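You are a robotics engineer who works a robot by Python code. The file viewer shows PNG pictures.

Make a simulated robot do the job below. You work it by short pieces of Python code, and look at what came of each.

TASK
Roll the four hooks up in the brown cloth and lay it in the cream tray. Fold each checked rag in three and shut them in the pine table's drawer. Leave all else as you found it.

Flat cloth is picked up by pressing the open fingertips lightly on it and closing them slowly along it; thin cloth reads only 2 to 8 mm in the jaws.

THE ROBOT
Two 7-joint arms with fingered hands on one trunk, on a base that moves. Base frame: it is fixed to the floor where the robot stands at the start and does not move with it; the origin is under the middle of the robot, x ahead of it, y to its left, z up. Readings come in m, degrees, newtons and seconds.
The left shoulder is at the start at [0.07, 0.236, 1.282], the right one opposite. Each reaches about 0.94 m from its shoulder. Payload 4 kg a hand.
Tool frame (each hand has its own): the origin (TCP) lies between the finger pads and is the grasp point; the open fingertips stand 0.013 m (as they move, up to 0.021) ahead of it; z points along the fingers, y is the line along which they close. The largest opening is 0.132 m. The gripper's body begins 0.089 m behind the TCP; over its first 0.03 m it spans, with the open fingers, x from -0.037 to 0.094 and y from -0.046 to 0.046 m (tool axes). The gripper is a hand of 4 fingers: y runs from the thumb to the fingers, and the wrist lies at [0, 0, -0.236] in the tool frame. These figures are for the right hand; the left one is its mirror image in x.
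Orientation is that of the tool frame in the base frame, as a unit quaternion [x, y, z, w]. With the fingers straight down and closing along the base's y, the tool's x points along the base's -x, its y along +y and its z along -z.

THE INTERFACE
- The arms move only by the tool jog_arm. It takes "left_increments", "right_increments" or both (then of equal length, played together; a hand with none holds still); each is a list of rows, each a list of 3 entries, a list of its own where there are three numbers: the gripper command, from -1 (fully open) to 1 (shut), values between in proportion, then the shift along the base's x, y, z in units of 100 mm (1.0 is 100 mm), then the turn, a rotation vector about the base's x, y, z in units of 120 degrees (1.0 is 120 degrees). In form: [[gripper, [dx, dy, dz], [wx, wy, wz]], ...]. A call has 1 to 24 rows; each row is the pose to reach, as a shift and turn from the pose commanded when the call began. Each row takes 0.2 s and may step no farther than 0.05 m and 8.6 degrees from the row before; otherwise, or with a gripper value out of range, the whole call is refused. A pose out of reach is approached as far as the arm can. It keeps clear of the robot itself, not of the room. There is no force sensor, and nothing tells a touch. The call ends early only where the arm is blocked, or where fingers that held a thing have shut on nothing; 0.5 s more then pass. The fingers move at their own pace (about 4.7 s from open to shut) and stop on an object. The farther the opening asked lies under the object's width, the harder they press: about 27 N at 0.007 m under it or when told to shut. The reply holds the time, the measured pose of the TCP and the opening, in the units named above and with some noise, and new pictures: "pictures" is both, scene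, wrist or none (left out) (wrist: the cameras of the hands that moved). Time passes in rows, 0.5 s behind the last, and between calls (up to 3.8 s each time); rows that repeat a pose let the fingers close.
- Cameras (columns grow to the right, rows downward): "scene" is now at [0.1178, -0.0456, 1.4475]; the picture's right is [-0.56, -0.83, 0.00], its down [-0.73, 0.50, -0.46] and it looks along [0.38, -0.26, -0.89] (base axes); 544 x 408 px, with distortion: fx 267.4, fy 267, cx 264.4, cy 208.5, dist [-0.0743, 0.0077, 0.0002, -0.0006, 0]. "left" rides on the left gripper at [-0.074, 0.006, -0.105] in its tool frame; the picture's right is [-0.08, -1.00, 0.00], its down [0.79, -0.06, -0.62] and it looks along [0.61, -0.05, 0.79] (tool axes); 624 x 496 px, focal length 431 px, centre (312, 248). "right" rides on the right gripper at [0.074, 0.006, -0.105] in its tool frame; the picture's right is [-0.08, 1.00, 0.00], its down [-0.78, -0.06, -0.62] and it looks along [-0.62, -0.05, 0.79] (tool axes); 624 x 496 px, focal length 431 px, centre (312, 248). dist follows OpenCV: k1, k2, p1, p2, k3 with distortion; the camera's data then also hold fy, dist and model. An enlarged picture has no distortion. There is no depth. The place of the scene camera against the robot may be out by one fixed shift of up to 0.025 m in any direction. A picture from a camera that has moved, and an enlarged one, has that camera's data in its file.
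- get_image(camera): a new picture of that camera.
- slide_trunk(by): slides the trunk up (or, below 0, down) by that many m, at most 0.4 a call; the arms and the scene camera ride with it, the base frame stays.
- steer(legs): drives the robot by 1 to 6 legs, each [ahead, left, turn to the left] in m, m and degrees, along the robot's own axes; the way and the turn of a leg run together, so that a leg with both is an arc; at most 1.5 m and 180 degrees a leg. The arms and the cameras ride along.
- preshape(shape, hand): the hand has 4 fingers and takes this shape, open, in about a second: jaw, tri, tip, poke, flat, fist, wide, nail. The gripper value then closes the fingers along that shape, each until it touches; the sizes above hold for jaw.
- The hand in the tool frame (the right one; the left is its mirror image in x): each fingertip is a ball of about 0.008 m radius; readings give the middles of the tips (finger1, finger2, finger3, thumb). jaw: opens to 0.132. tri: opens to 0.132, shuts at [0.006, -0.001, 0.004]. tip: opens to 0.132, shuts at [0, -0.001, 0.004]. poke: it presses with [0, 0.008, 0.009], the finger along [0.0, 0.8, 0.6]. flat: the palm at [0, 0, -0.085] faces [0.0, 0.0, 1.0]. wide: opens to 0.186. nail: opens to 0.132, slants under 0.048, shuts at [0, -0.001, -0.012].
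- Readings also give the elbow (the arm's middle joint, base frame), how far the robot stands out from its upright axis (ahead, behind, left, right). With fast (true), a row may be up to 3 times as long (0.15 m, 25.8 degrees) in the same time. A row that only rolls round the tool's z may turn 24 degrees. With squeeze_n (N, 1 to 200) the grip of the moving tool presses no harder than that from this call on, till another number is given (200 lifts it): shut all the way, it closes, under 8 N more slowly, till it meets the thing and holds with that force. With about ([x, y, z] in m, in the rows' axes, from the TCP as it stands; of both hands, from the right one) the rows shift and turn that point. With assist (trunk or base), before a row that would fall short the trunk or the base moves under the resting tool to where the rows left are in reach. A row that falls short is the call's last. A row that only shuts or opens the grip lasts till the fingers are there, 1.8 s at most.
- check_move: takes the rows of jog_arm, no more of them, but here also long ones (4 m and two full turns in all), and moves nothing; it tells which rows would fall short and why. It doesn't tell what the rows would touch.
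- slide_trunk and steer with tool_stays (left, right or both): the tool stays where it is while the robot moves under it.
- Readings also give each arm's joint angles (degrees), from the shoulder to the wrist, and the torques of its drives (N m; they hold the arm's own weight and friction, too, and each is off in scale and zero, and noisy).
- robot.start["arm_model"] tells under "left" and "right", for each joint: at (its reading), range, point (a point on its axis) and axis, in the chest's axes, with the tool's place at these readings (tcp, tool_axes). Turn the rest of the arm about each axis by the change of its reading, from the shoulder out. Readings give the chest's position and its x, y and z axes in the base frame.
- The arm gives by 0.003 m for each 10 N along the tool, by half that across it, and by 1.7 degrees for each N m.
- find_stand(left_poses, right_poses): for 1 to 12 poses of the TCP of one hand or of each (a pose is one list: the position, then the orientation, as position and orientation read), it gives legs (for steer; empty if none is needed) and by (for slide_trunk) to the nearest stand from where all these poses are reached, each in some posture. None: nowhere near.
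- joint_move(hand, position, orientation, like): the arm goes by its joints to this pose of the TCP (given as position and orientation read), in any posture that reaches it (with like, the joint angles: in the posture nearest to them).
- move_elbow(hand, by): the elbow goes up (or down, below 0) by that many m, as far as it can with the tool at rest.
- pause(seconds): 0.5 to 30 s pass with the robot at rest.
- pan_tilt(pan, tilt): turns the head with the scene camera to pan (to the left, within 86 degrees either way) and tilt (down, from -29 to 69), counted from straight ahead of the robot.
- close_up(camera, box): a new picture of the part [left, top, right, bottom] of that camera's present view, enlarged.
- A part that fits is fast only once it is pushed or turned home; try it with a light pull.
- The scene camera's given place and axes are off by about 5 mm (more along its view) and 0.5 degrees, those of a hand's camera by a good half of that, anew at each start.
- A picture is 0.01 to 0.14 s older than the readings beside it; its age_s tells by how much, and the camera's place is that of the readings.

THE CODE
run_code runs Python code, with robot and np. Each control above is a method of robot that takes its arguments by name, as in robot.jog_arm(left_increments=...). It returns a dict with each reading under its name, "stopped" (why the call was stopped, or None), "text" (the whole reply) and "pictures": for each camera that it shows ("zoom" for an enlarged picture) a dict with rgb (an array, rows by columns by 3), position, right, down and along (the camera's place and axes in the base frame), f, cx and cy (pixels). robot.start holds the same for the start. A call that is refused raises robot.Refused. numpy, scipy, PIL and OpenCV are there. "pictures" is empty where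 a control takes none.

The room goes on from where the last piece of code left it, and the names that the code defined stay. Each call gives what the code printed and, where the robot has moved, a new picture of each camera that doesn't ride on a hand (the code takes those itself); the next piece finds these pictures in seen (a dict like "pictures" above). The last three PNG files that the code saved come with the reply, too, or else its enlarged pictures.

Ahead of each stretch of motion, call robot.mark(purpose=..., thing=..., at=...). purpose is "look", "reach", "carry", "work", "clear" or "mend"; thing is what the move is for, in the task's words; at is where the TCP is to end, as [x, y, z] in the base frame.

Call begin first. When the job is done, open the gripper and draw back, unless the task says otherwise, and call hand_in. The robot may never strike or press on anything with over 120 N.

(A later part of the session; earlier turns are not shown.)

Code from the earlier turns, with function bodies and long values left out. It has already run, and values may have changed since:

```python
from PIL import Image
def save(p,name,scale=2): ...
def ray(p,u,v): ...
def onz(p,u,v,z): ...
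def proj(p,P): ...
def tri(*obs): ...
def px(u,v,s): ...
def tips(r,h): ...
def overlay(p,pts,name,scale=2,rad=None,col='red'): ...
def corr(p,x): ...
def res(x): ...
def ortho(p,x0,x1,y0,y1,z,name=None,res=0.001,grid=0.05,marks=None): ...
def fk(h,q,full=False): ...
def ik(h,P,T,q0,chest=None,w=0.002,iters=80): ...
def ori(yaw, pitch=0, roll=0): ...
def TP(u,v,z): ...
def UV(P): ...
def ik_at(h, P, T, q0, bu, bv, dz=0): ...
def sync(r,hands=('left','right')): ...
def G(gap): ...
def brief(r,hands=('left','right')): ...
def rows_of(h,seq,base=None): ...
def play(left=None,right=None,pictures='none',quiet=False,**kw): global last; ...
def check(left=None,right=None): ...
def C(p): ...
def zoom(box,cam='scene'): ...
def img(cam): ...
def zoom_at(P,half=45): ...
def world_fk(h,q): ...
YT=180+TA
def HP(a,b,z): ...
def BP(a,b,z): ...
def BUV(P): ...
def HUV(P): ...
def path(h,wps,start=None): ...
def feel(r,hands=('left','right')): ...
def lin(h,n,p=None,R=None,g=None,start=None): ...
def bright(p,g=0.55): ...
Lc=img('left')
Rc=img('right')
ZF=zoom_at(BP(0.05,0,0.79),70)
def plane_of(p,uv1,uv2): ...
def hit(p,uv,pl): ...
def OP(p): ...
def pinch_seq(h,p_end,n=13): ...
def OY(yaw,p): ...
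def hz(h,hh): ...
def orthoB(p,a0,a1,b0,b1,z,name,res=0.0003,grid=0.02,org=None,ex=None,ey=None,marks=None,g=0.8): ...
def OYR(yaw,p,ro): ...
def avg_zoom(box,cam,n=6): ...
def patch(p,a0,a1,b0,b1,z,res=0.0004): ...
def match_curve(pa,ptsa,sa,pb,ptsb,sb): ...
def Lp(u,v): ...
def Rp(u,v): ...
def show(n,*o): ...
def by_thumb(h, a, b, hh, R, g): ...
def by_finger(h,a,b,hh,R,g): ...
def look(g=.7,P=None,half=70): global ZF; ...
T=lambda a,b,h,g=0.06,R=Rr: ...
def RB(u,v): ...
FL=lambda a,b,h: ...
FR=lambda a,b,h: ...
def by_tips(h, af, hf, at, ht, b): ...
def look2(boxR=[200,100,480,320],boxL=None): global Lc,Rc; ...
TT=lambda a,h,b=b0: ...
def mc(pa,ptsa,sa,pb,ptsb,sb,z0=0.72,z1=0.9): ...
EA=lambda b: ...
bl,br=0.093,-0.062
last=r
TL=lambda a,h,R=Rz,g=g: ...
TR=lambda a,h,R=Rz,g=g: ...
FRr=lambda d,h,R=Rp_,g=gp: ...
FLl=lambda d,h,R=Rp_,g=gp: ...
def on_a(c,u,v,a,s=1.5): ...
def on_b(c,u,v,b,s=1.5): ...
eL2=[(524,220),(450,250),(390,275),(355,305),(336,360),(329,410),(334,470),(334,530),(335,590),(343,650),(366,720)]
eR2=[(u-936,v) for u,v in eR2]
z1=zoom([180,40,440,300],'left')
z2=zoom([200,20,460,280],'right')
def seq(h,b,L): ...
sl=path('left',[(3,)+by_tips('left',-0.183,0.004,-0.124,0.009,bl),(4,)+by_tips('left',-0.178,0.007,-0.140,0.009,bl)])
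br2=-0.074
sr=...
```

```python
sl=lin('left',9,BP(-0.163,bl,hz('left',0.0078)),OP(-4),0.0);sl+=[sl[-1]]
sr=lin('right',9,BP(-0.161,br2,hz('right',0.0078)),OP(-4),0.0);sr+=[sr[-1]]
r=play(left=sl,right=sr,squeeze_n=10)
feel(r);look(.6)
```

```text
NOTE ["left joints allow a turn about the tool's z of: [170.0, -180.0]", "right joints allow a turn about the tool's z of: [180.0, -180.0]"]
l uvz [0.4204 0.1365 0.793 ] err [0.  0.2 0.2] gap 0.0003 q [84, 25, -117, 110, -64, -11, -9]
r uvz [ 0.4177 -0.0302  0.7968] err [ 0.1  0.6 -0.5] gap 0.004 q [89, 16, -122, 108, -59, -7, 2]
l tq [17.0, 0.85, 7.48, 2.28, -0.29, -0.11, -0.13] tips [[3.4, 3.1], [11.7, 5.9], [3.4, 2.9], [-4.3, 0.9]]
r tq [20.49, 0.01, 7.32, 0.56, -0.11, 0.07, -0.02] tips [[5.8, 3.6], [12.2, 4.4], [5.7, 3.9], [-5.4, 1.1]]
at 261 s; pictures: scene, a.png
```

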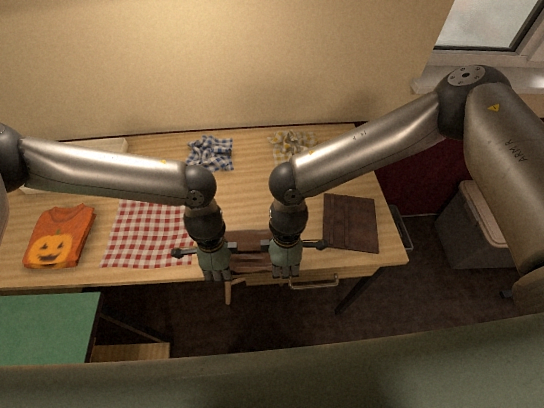

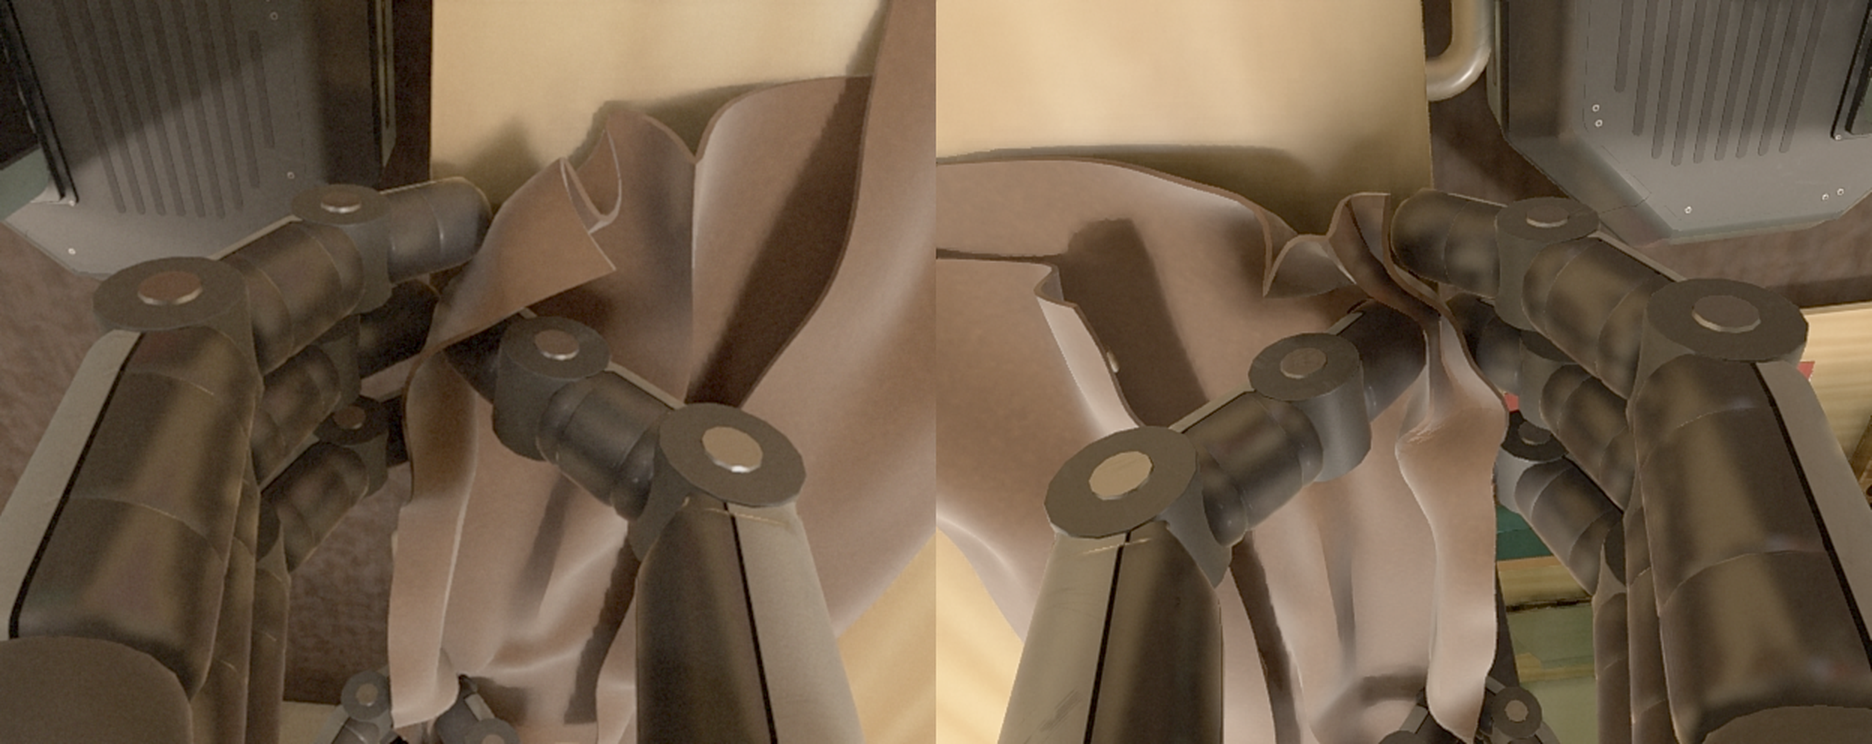

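```python
robot.mark(purpose='work',thing='brown cloth, rolling it over the four hooks',at=BP(-0.02,bl,hz('left',0.03)).tolist())
sl=path('left',[(3,BP(-0.166,bl,hz('left',0.035)),OP(-2),0),(3,BP(-0.152,bl,hz('left',0.063)),OP(0),0),(4,BP(-0.110,bl+0.002,hz('left',0.078)),OP(0),0)])
sr=path('right',[(3,BP(-0.160,br2,hz('right',0.030)),OP(-2),0),(3,BP(-0.146,br2,hz('right',0.053)),OP(0),0),(4,BP(-0.110,br2+0.004,hz('right',0.066)),OP(0),0)])
r=play(left=sl,right=sr,squeeze_n=10)
look(.6,BP(-0.10,0.01,0.81),50)
```

```text
NOTE ["left joints allow a turn about the tool's z of: [170.0, -180.0]", "right joints allow a turn about the tool's z of: [170.0, -180.0]"]
l uvz [0.4733 0.1368 0.8633] err [-0.1  0.1  0.3] gap 0.0 q [93, 26, -113, 111, -69, -5, -9]
r uvz [ 0.4688 -0.027   0.8555] err [0.1 1.2 0. ] gap 0.0022 q [97, 16, -119, 108, -62, -2, 1]
at 264 s; pictures: scene, a.png, c.png
```

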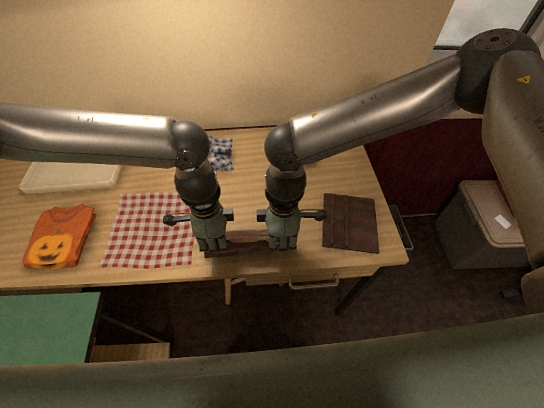

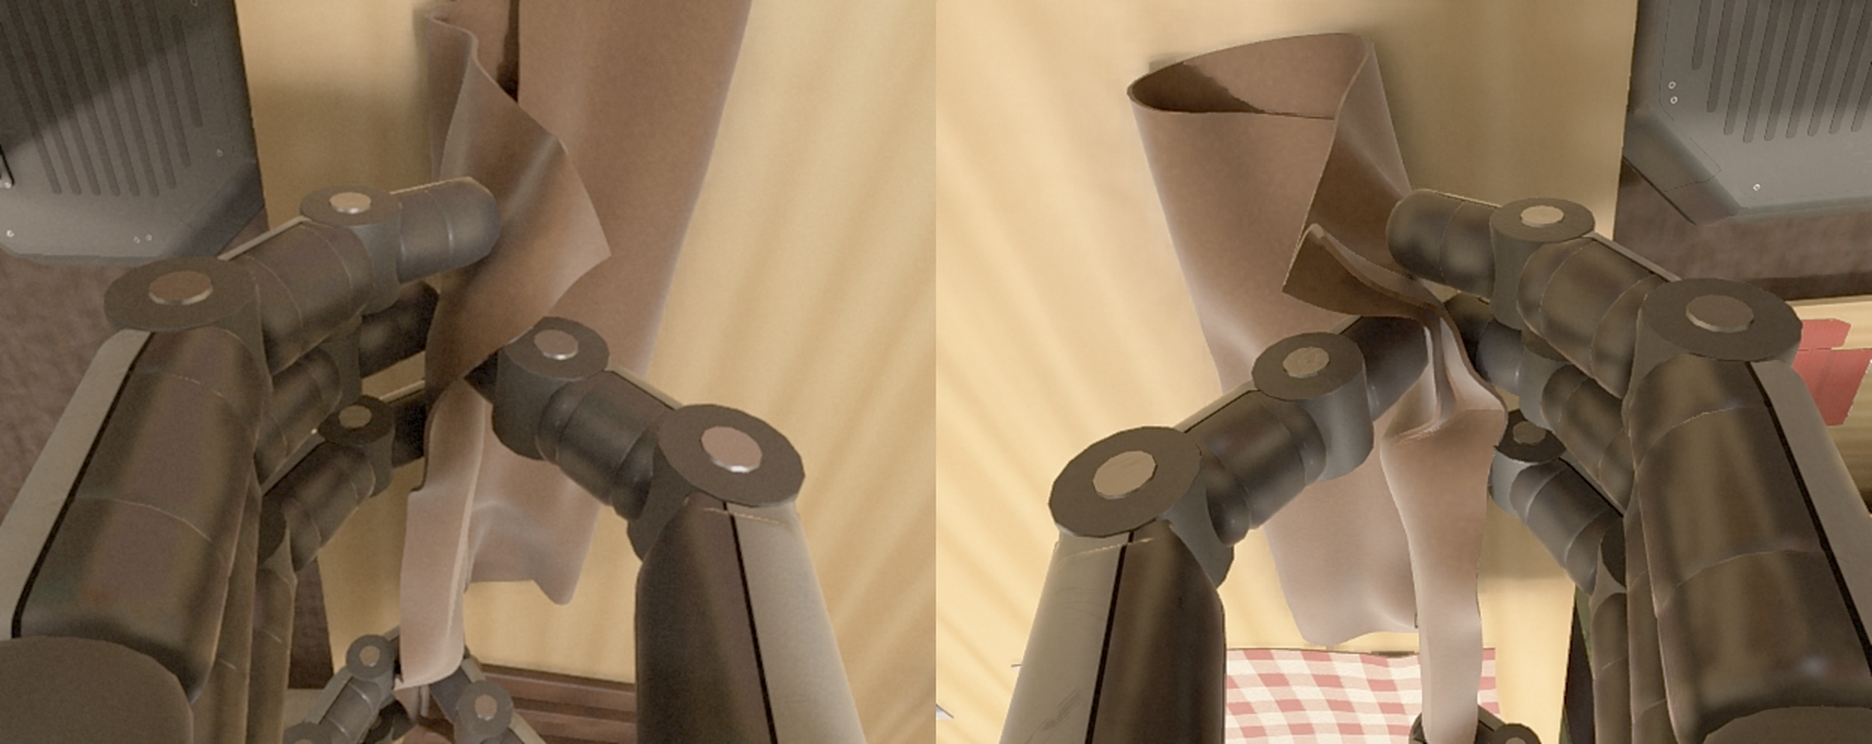

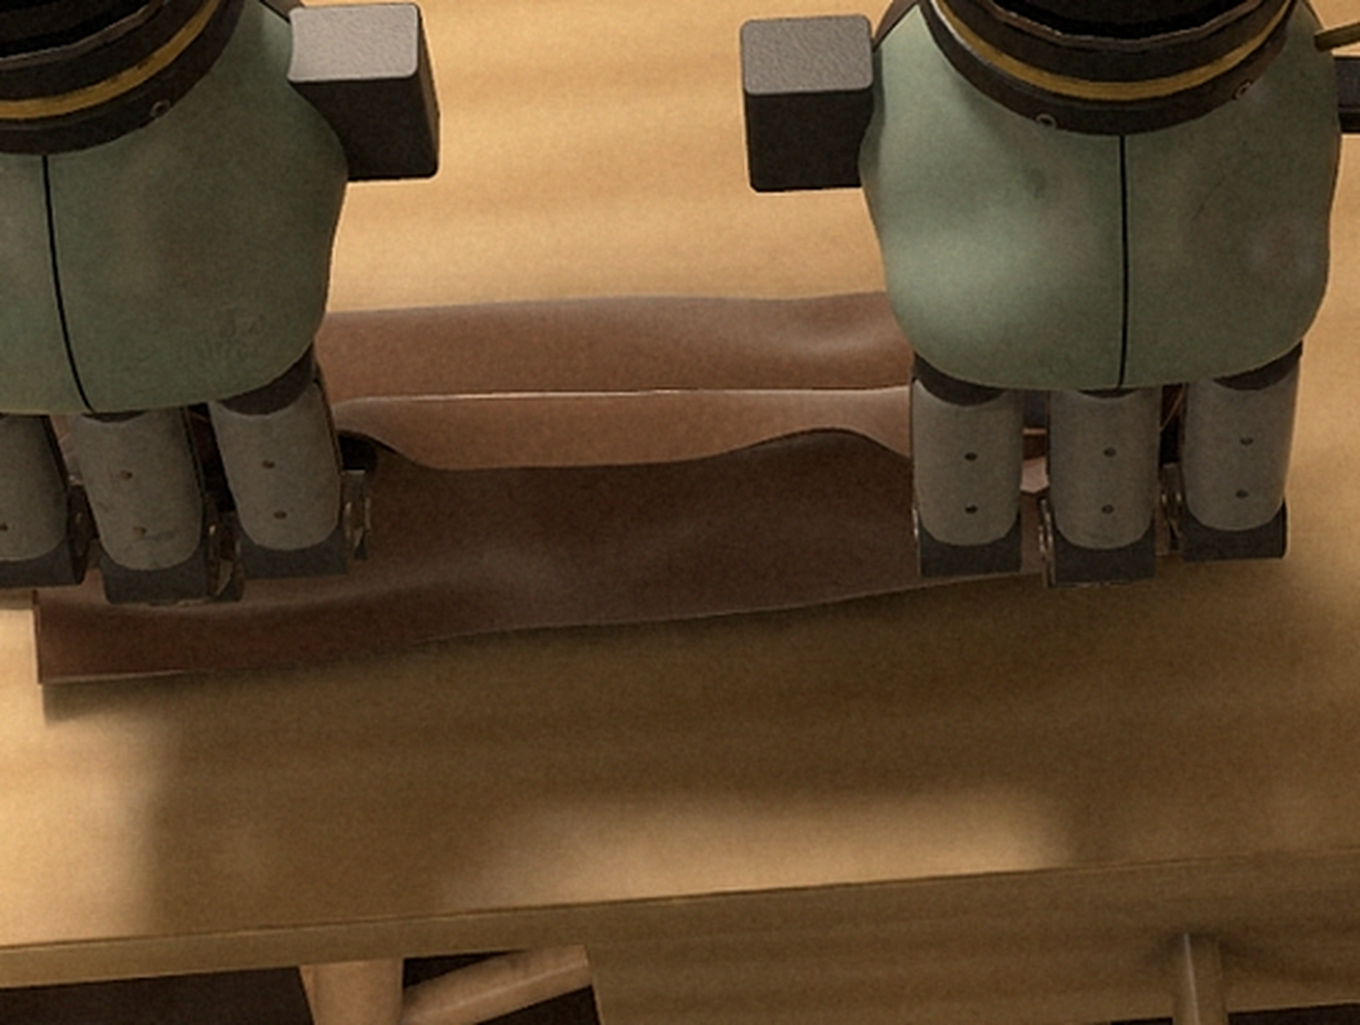

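```python
sl=path('left',[(4,BP(-0.066,bl+0.004,hz('left',0.066)),OP(-6),0),(4,BP(-0.036,bl+0.006,hz('left',0.040)),OP(-13),0)])
sr=path('right',[(4,BP(-0.074,br2+0.007,hz('right',0.057)),OP(-6),0),(4,BP(-0.046,br2+0.009,hz('right',0.038)),OP(-13),0)])
r=play(left=sl,right=sr,squeeze_n=10)
look(.6,BP(-0.07,0.01,0.81),50)
```

```text
NOTE ["left joints allow a turn about the tool's z of: [160.0, -210.0]", "right joints allow a turn about the tool's z of: [200.0, -170.0]"]
l uvz [0.5476 0.1384 0.8248] err [ 0.1 -0.3 -0.2] gap 0.0 q [88, 15, -116, 76, -70, 15, -31]
r uvz [ 0.5334 -0.0246  0.8272] err [ 0.6  0.4 -0.3] gap 0.0022 q [92, 9, -122, 78, -63, 20, -18]
at 268 s; pictures: scene, a.png, c.png
```

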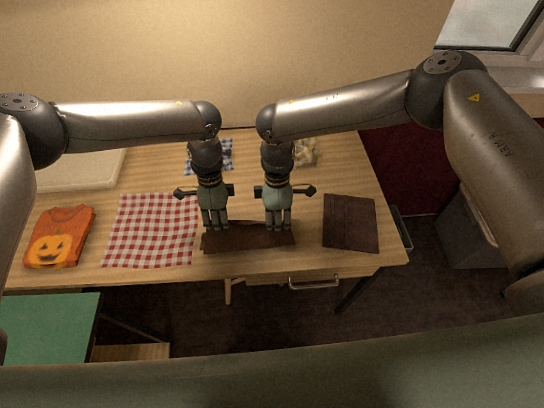

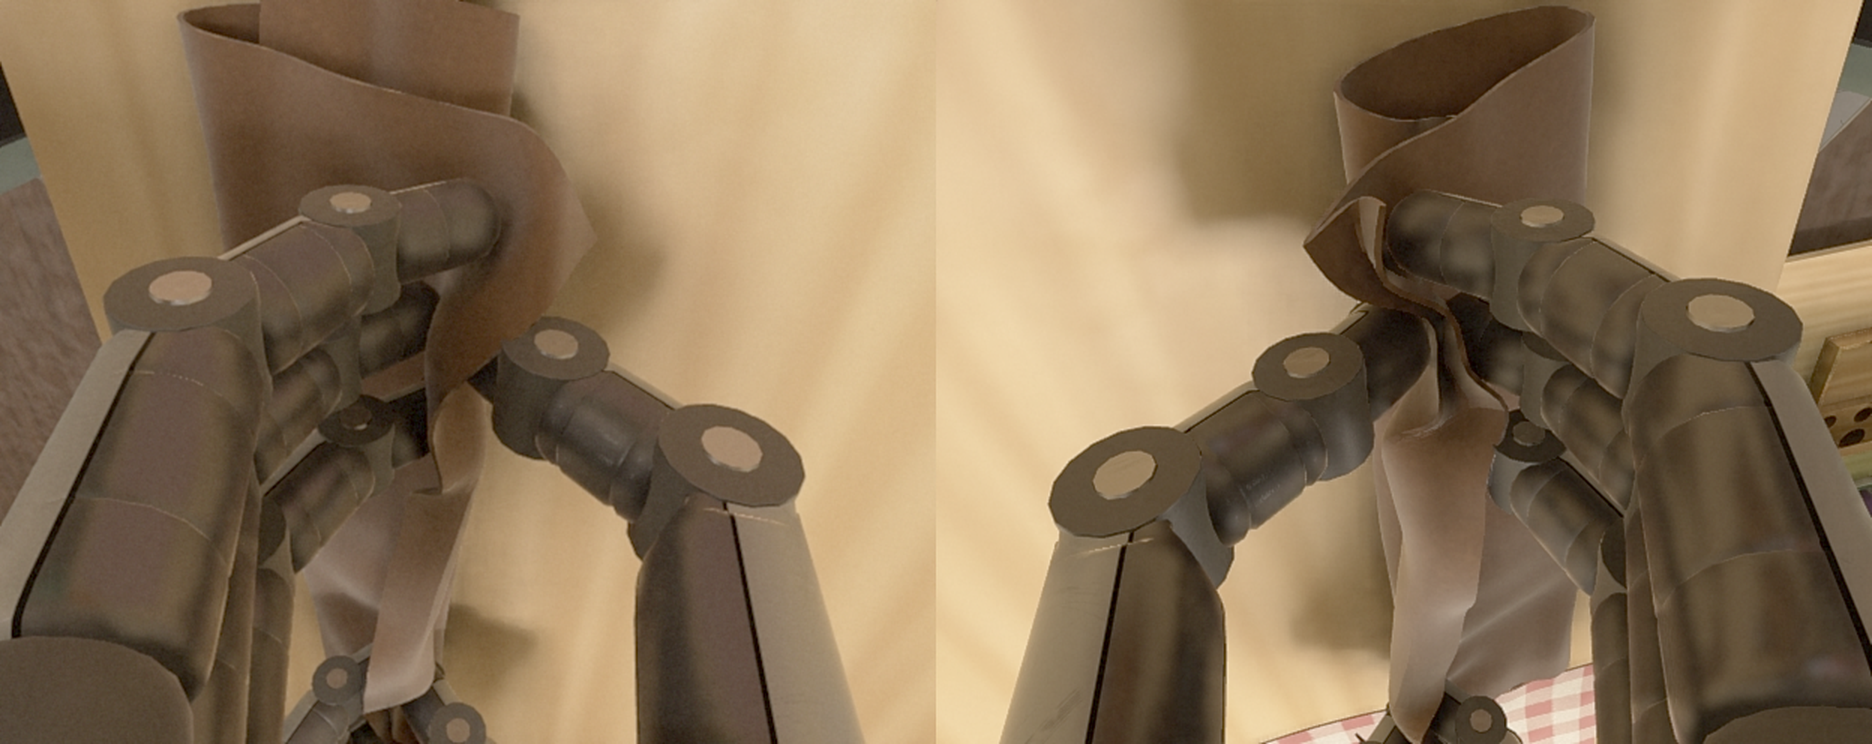

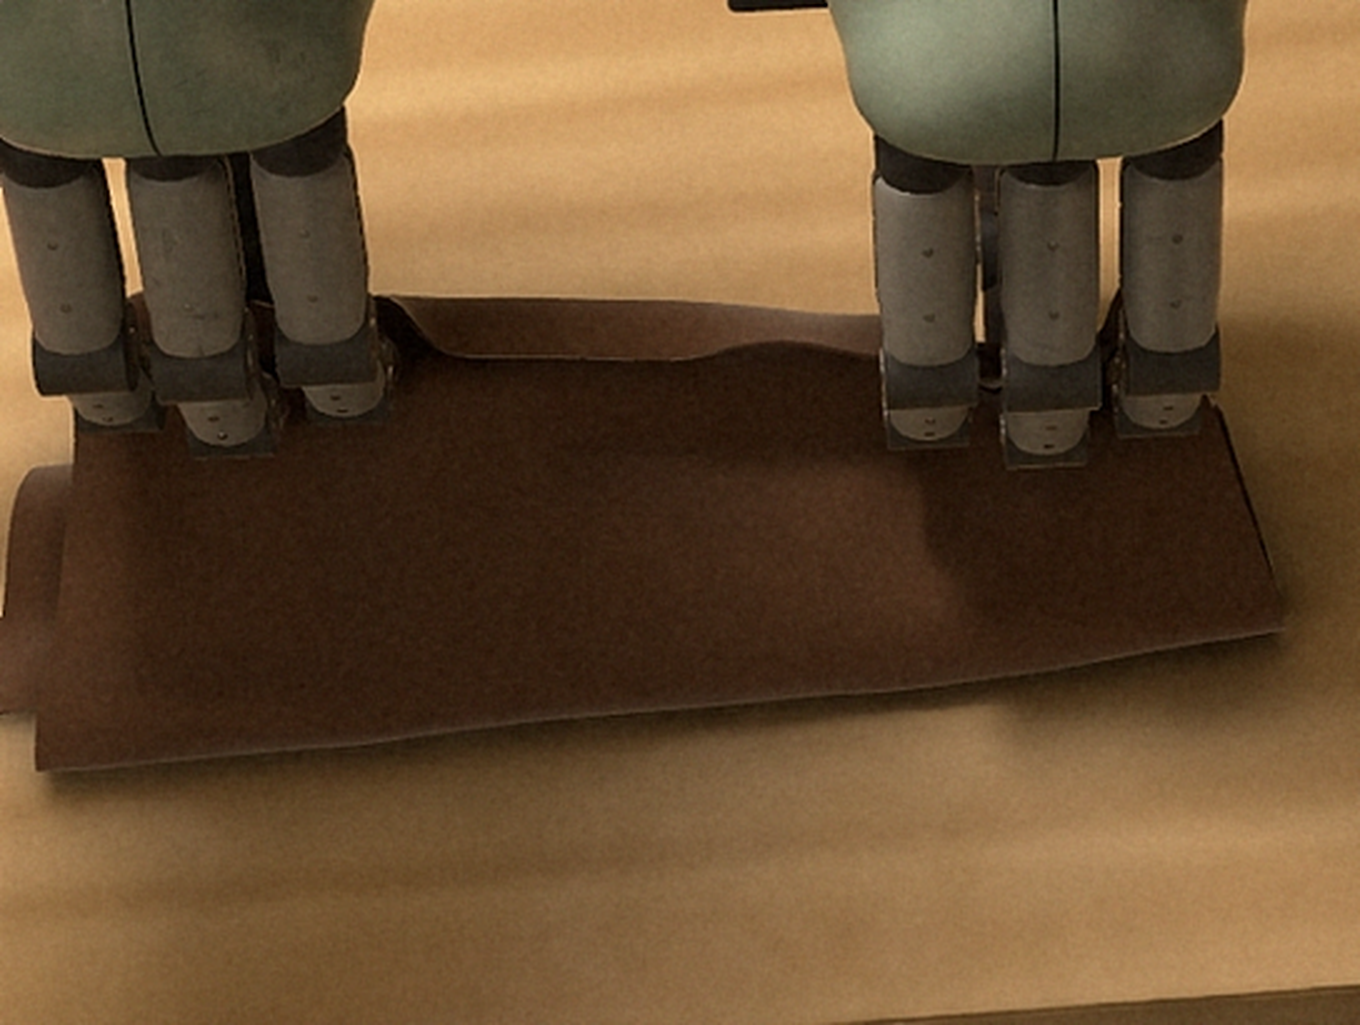

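```python
print([np.round(BUV(onz(ZF,*px(u,v,2.5),0.795))[:2]*1000).tolist() for u,v in [(40,770),(400,740),(700,708),(1000,680),(1280,630)]])
sl=path('left',[(5,BP(-0.004,bl+0.008,hz('left',0.031)),OP(-17),0)])
sr=path('right',[(5,BP(-0.015,br2+0.011,hz('right',0.030)),OP(-17),0)])
r=play(left=sl,right=sr,squeeze_n=10)
look(.6,BP(-0.05,0.01,0.81),55)
```

```text
[[-113.0, 143.0], [-110.0, 70.0], [-106.0, 9.0], [-103.0, -52.0], [-95.0, -111.0]]
NOTE ["left joints allow a turn about the tool's z of: [150.0, -220.0]", "right joints allow a turn about the tool's z of: [210.0, -160.0]"]
l uvz [0.5795 0.1397 0.8157] err [-0.  -0.1 -0.3] gap 0.0 q [86, 7, -120, 57, -73, 26, -41]
r uvz [ 0.5641 -0.0236  0.8191] err [ 0.2  0.3 -0.4] gap 0.0022 q [90, 2, -126, 62, -65, 31, -27]
at 276 s; pictures: scene, a.png, c.png
```

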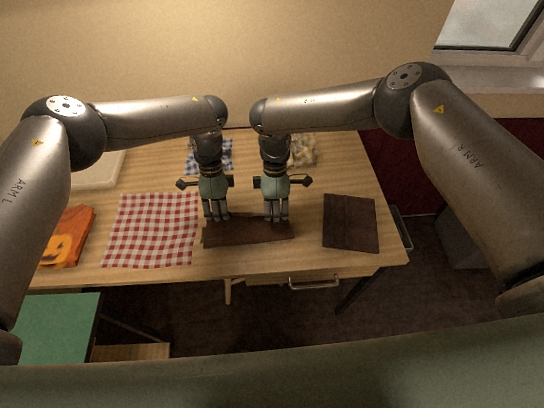

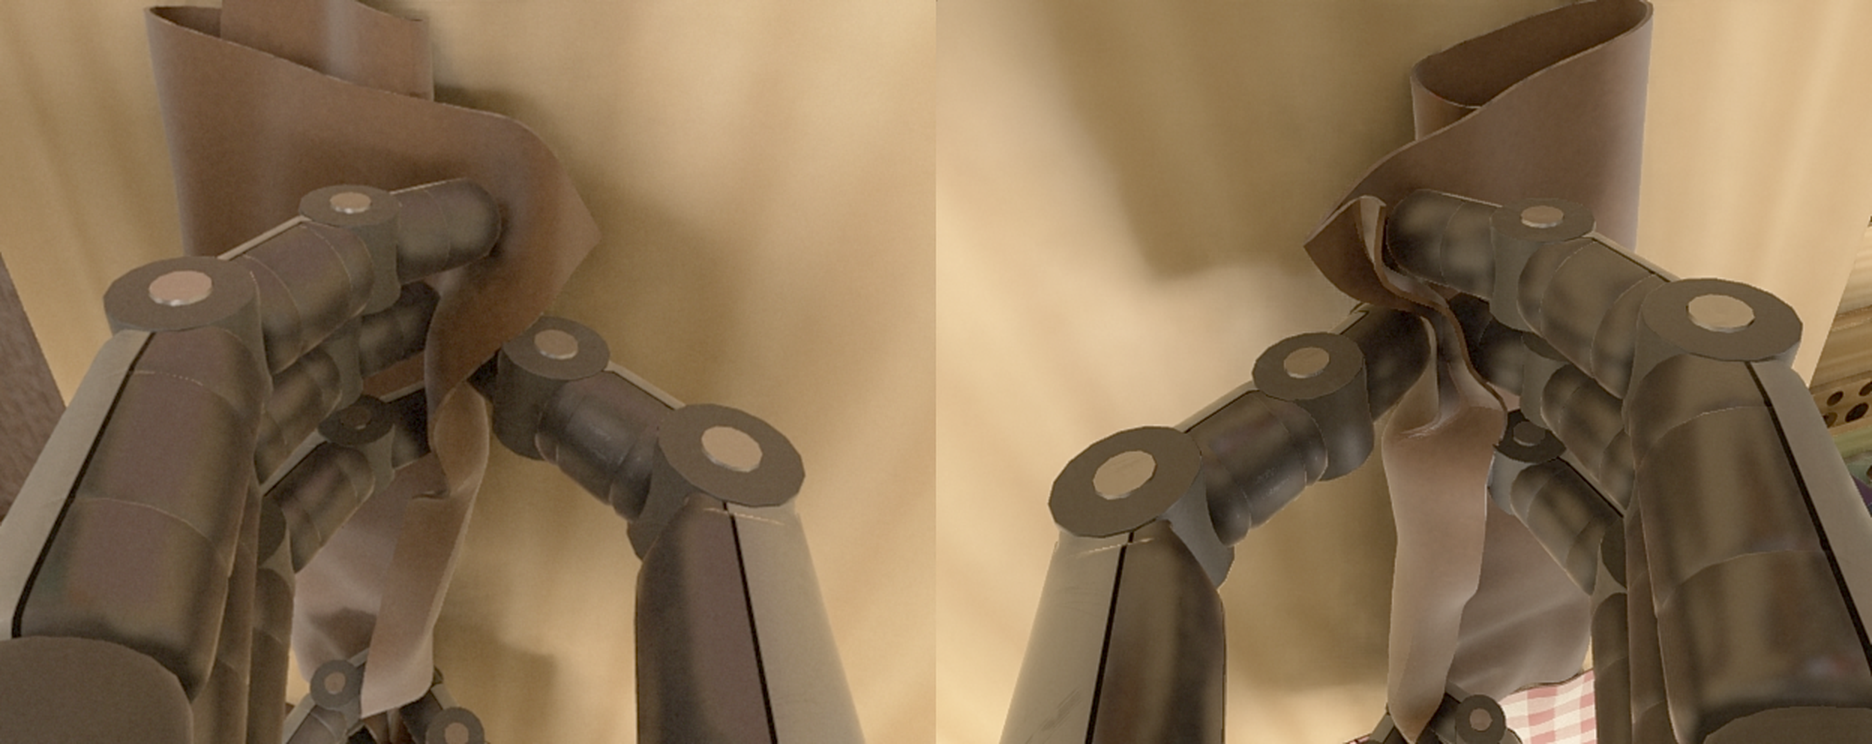

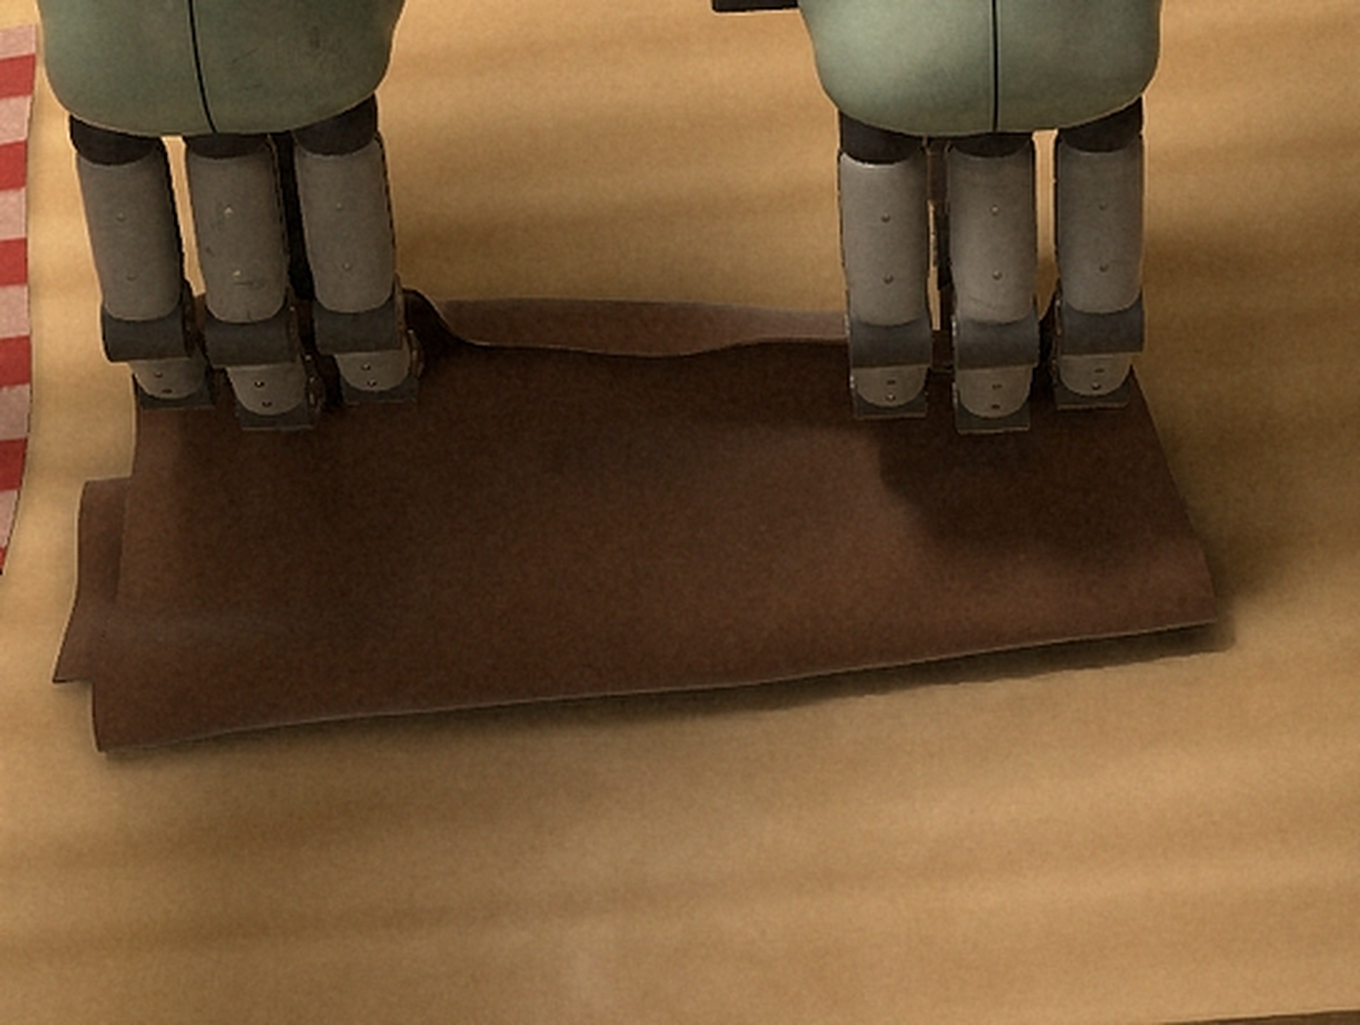

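```python
print([np.round(BUV(onz(ZF,*px(u,v,2.5),0.795))[:2]*1000).tolist() for u,v in [(100,750),(400,716),(700,687),(1000,648),(1215,622),(83,482)]])
print('R end',[np.round(BUV(onz(Rc,*px(u-936,v,1.5),0.795))[:2]*1000).tolist() for u,v in [(1412,75),(1652,8)]])
bl3,br3=bl+0.008,br2+0.011
Rw=OP(-10)
sl=path('left',[(4,BP(0.002,bl3,hz('left',0.0125)),Rw,0)]);sr=path('right',[(4,BP(0.0,br3,hz('right',0.0125)),Rw,0)])
Ro=OP(3)
sl+=lin('left',5,by_finger('left',-0.005,bl3,0.0115,Ro,0.028),Ro,0.028,start=sl[-1]);sr+=lin('right',5,by_finger('right',-0.007,br3,0.0115,Ro,0.028),Ro,0.028,start=sr[-1])
sl+=lin('left',6,by_finger('left',0.030,bl3,0.0105,Ro,0.05),Ro,0.05,start=sl[-1]);sr+=lin('right',6,by_finger('right',0.028,br3,0.0105,Ro,0.05),Ro,0.05,start=sr[-1])
r=play(left=sl,right=sr,squeeze_n=10)
look(.6,BP(-0.03,0.01,0.80),55)
```

```text
[[-96.0, 144.0], [-91.0, 77.0], [-87.0, 8.0], [-81.0, -61.0], [-77.0, -111.0], [-25.0, 154.0]]
R end [[-27.0, -105.0], [-78.0, -111.0]]
NOTE ["left joints allow a turn about the tool's z of: [150.0, -230.0]", "right joints allow a turn about the tool's z of: [220.0, -160.0]"]
l uvz [0.6454 0.1383 0.7975] err [-0.8  0.5  0.3] gap 0.048 q [87, 12, -120, 66, -59, 6, -34]
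r uvz [ 0.6392 -0.0264  0.8013] err [-0.4 -0.5 -0.4] gap 0.0485 q [90, 4, -126, 65, -55, 11, -22]
at 283 s; pictures: scene, a.png, c.png
```

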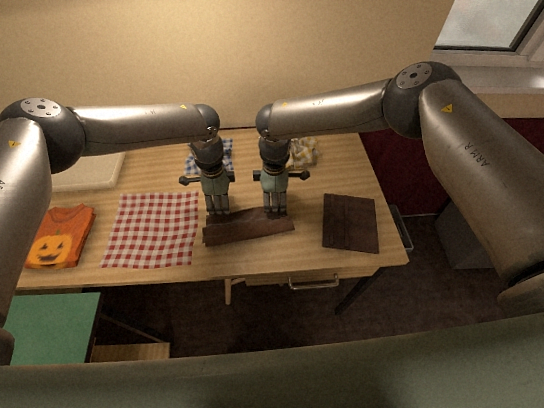

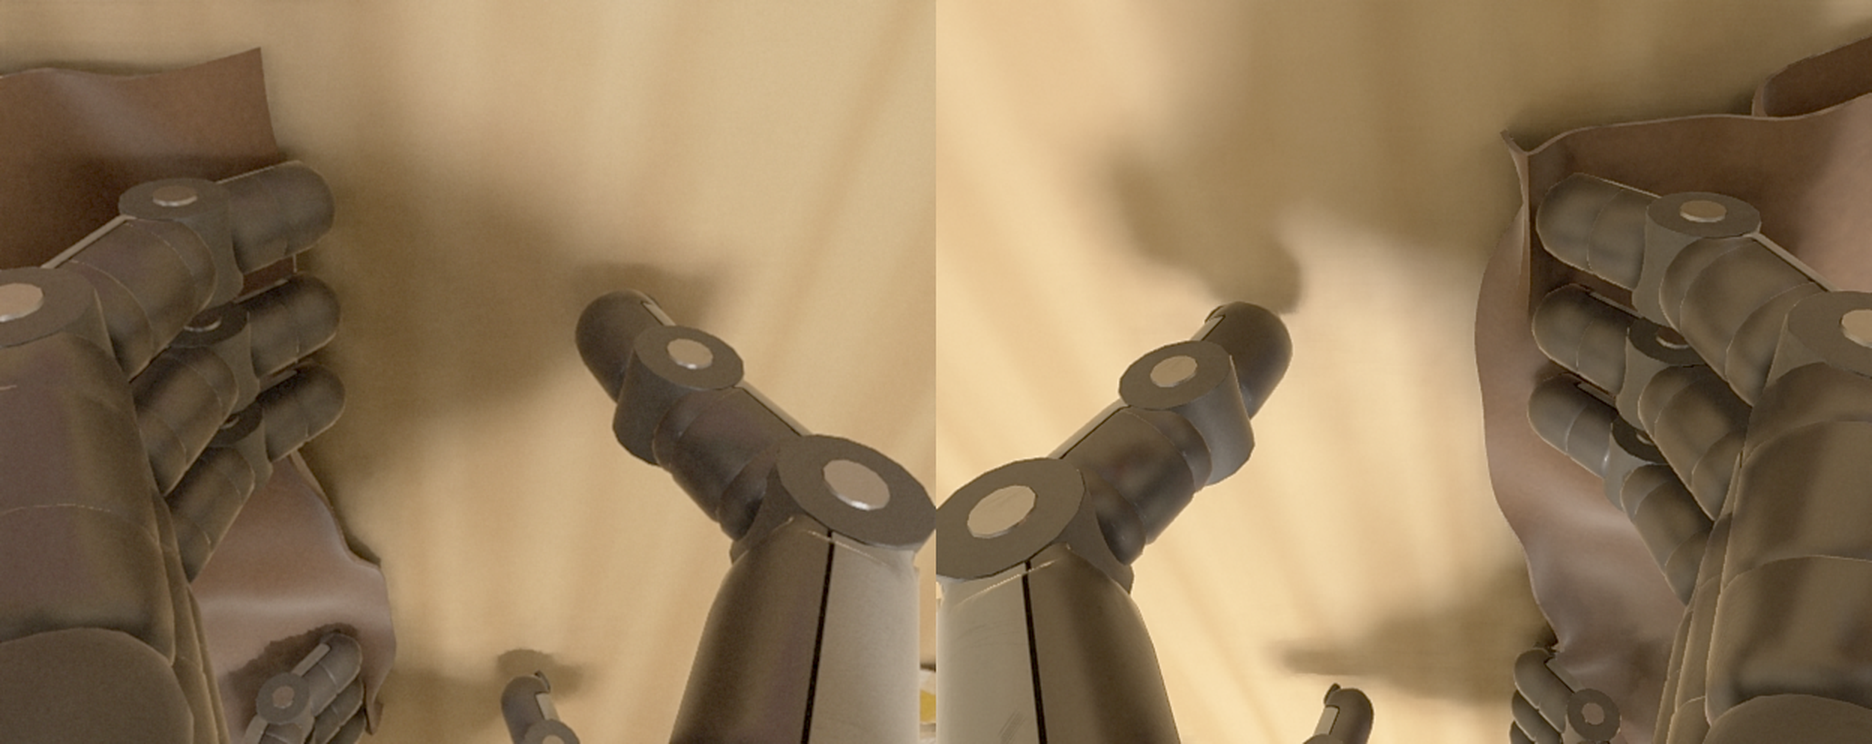

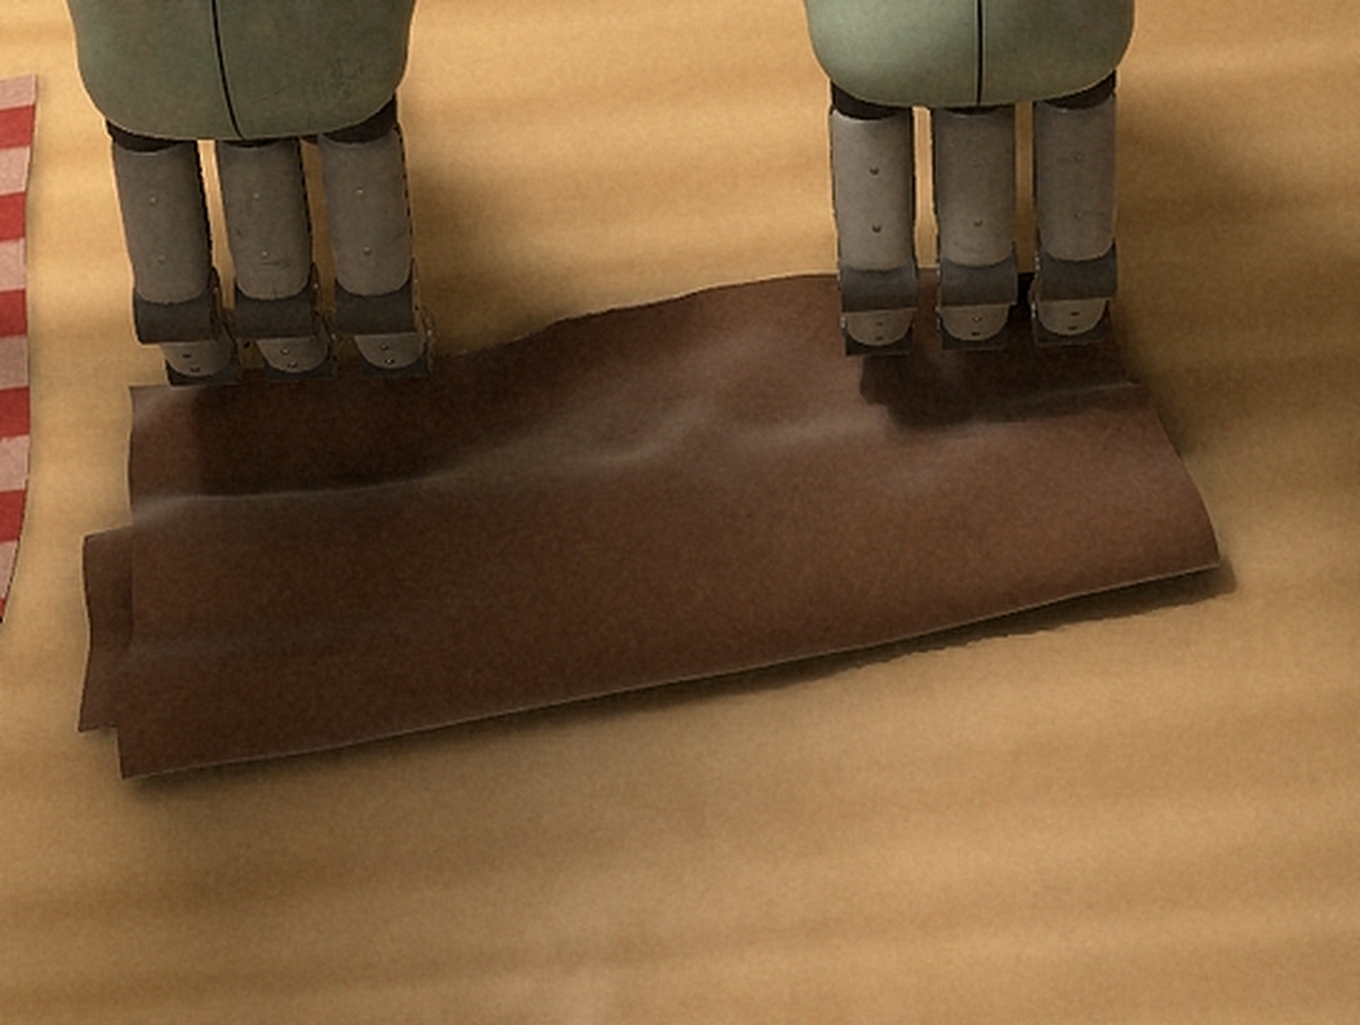

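```python
robot.mark(purpose='reach',thing='brown roll with the hooks',at=BP(-0.045,0.035,hz('left',0.012)).tolist())
Rg=OY(184,12)
sr=path('right',[(2,by_finger('right',0.042,br3,0.012,Ro,0.05),Ro,0.05),(3,BP(0.07,-0.085,hz('right',0.06)),OP(3),0.05),(7,BP(-0.05,-0.17,hz('right',0.13)),OP(5),0.05)])
sl=path('left',[(3,BP(0.055,0.10,hz('left',0.06)),OP(4),0.062),(9,BP(-0.045,0.038,hz('left',0.075)),Rg,0.095)])
r=play(left=sl,right=sr,squeeze_n=10)
look(.6,BP(-0.03,0.01,0.80),55)
for bu,bv in((0.17,0.13),(0.15,0.11)):
  for p in(10,15,20,25,30): print(bu,bv,p,ik_at('left',TP(0.83,0.69,0.80),ori(YT,p),last['left_joint angles'],bu,bv))
```

```text
NOTE ["left joints allow a turn about the tool's z of: [180.0, -180.0]", "right joints allow a turn about the tool's z of: [180.0, -170.0]"]
l uvz [0.5363 0.0779 0.8607] err [-0.5 -0.   0.7] gap 0.0935 q [92, 16, -113, 103, -66, -14, -3]
r uvz [ 0.5257 -0.1293  0.9204] err [-0.2  0.5  0.9] gap 0.0495 q [107, 32, -122, 113, -63, 0, -10]
0.17 0.13 10 (array([  82.,   48., -128.,   39.,  -44.,   27.,  -78.]), np.float64(0.0), np.float64(0.0), array([0.48, 0.61, 1.23]))
0.17 0.13 15 (array([  89.,   53., -139.,   51.,  -31.,   23.,  -68.]), np.float64(0.0), np.float64(0.0), array([0.46, 0.63, 1.25]))
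0.17 0.13 20 (array([  87.,   59., -132.,   57.,  -29.,   15.,  -72.]), np.float64(0.0), np.float64(0.0), array([0.44, 0.65, 1.25]))
0.17 0.13 25 (array([  87.,   63., -131.,   62.,  -24.,   11.,  -72.]), np.float64(0.0), np.float64(0.0), array([0.42, 0.67, 1.25]))
0.17 0.13 30 (array([  88.,   65., -135.,   67.,  -16.,    7.,  -70.]), np.float64(0.0), np.float64(0.0), array([0.4 , 0.67, 1.25]))
0.15 0.11 10 (array([  79.,   41., -145.,   24.,  -29.,   44.,  -65.]), np.float64(0.0), np.float64(0.0), array([0.48, 0.56, 1.2 ]))
0.15 0.11 15 (array([  80.,   48., -129.,   34.,  -36.,   30.,  -77.]), np.float64(0.0), np.float64(0.0), array([0.46, 0.59, 1.22]))
0.15 0.11 20 (array([  86.,   53., -140.,   47.,  -23.,   24.,  -66.]), np.float64(0.0), np.float64(0.0), array([0.44, 0.61, 1.24]))
0.15 0.11 25 (array([  86.,   57., -137.,   53.,  -19.,   18.,  -67.]), np.float64(0.0), np.float64(0.0), array([0.42, 0.63, 1.24]))
0.15 0.11 30 (array([  85.,   61., -135.,   57.,  -14.,   13.,  -69.]), np.float64(0.0), np.float64(0.0), array([0.4 , 0.64, 1.24]))
at 286 s; pictures: scene, a.png, c.png
```

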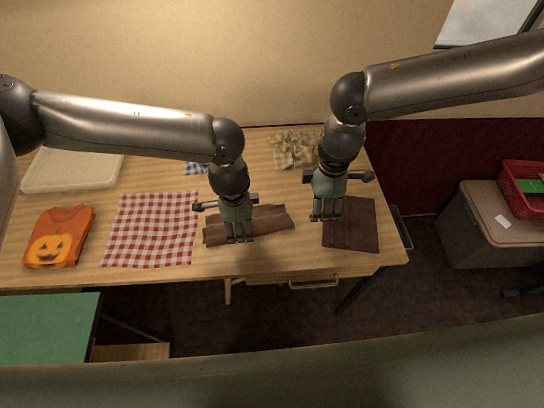

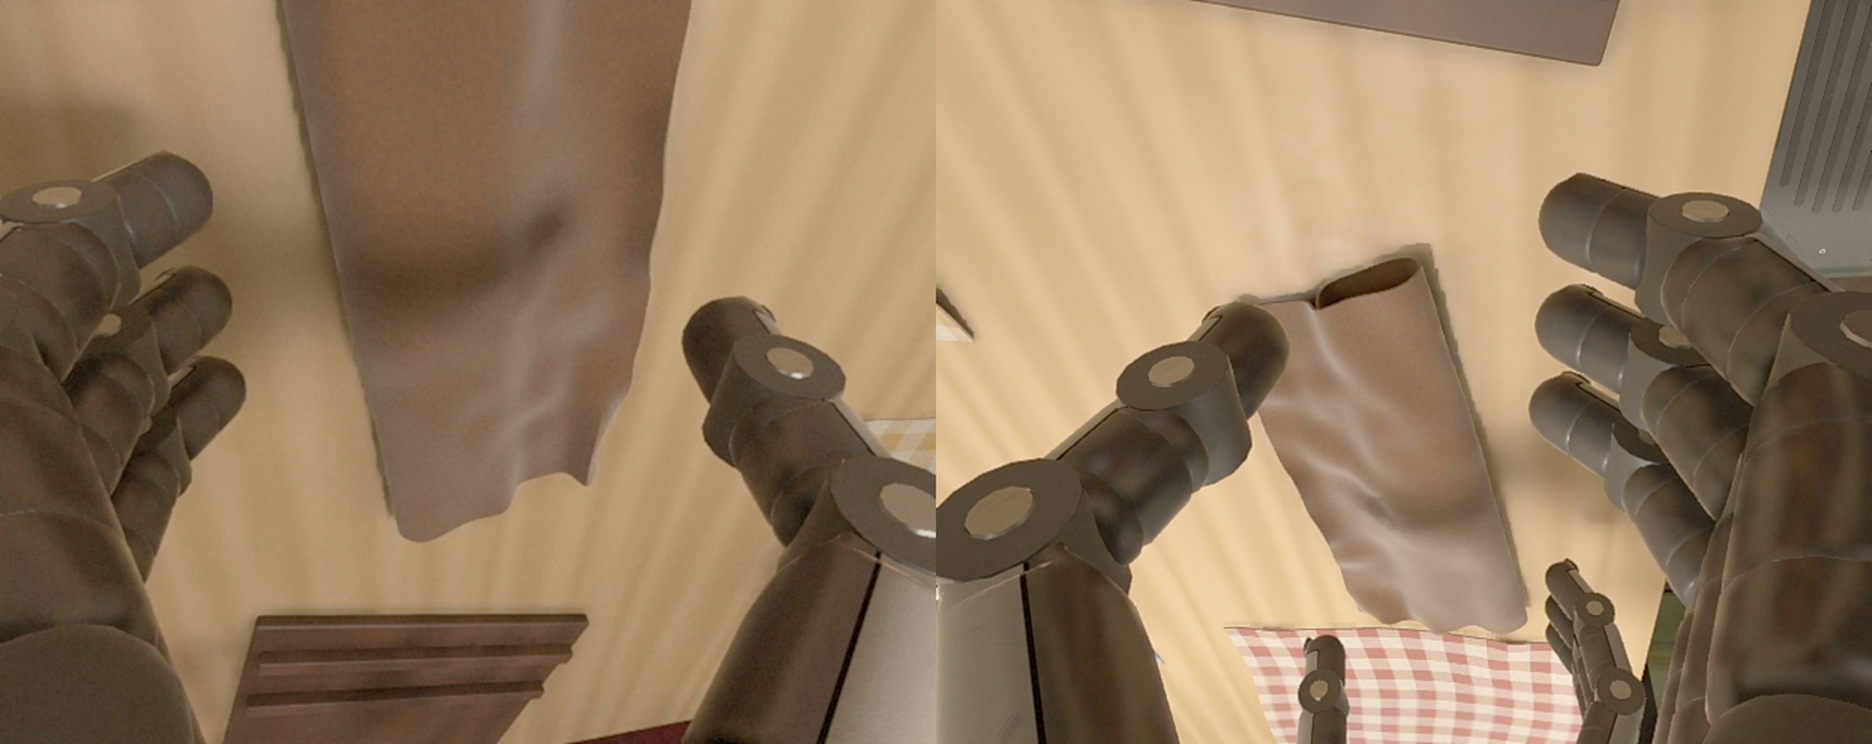

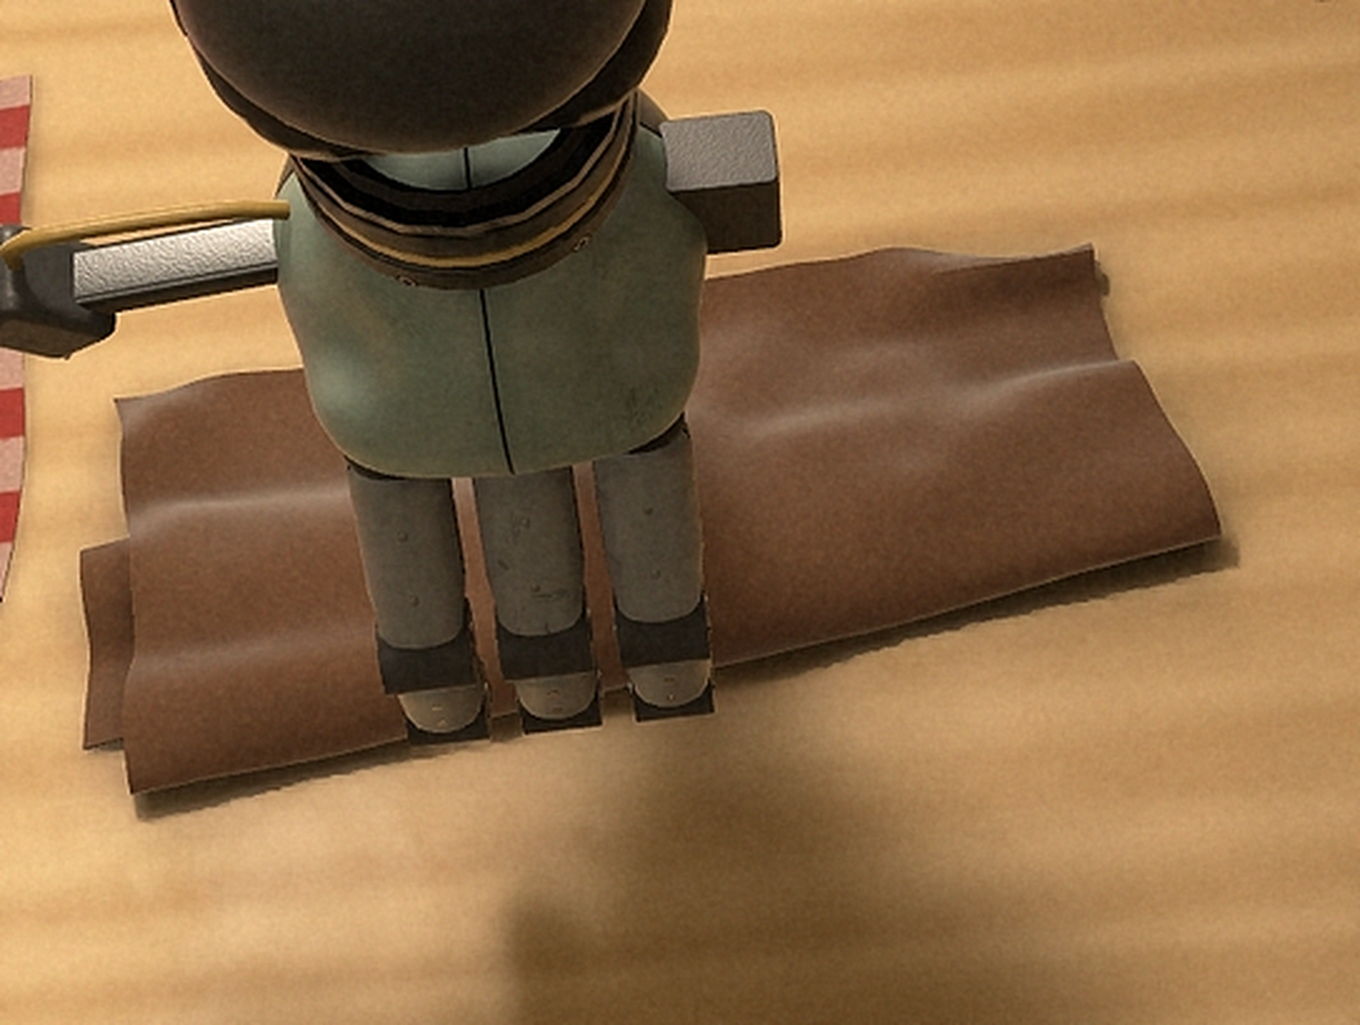

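```python
orthoB(Lc,-0.12,0.08,-0.15,0.17,0.795,'a.png',res=0.00035)
orthoB(ZF,-0.12,0.08,-0.15,0.17,0.797,'c.png',res=0.00035)
orthoB(Rc,-0.12,0.08,-0.15,0.17,0.795,'b.png',res=0.00035)
```

```text
at 286 s; pictures: a.png, c.png, b.png
```

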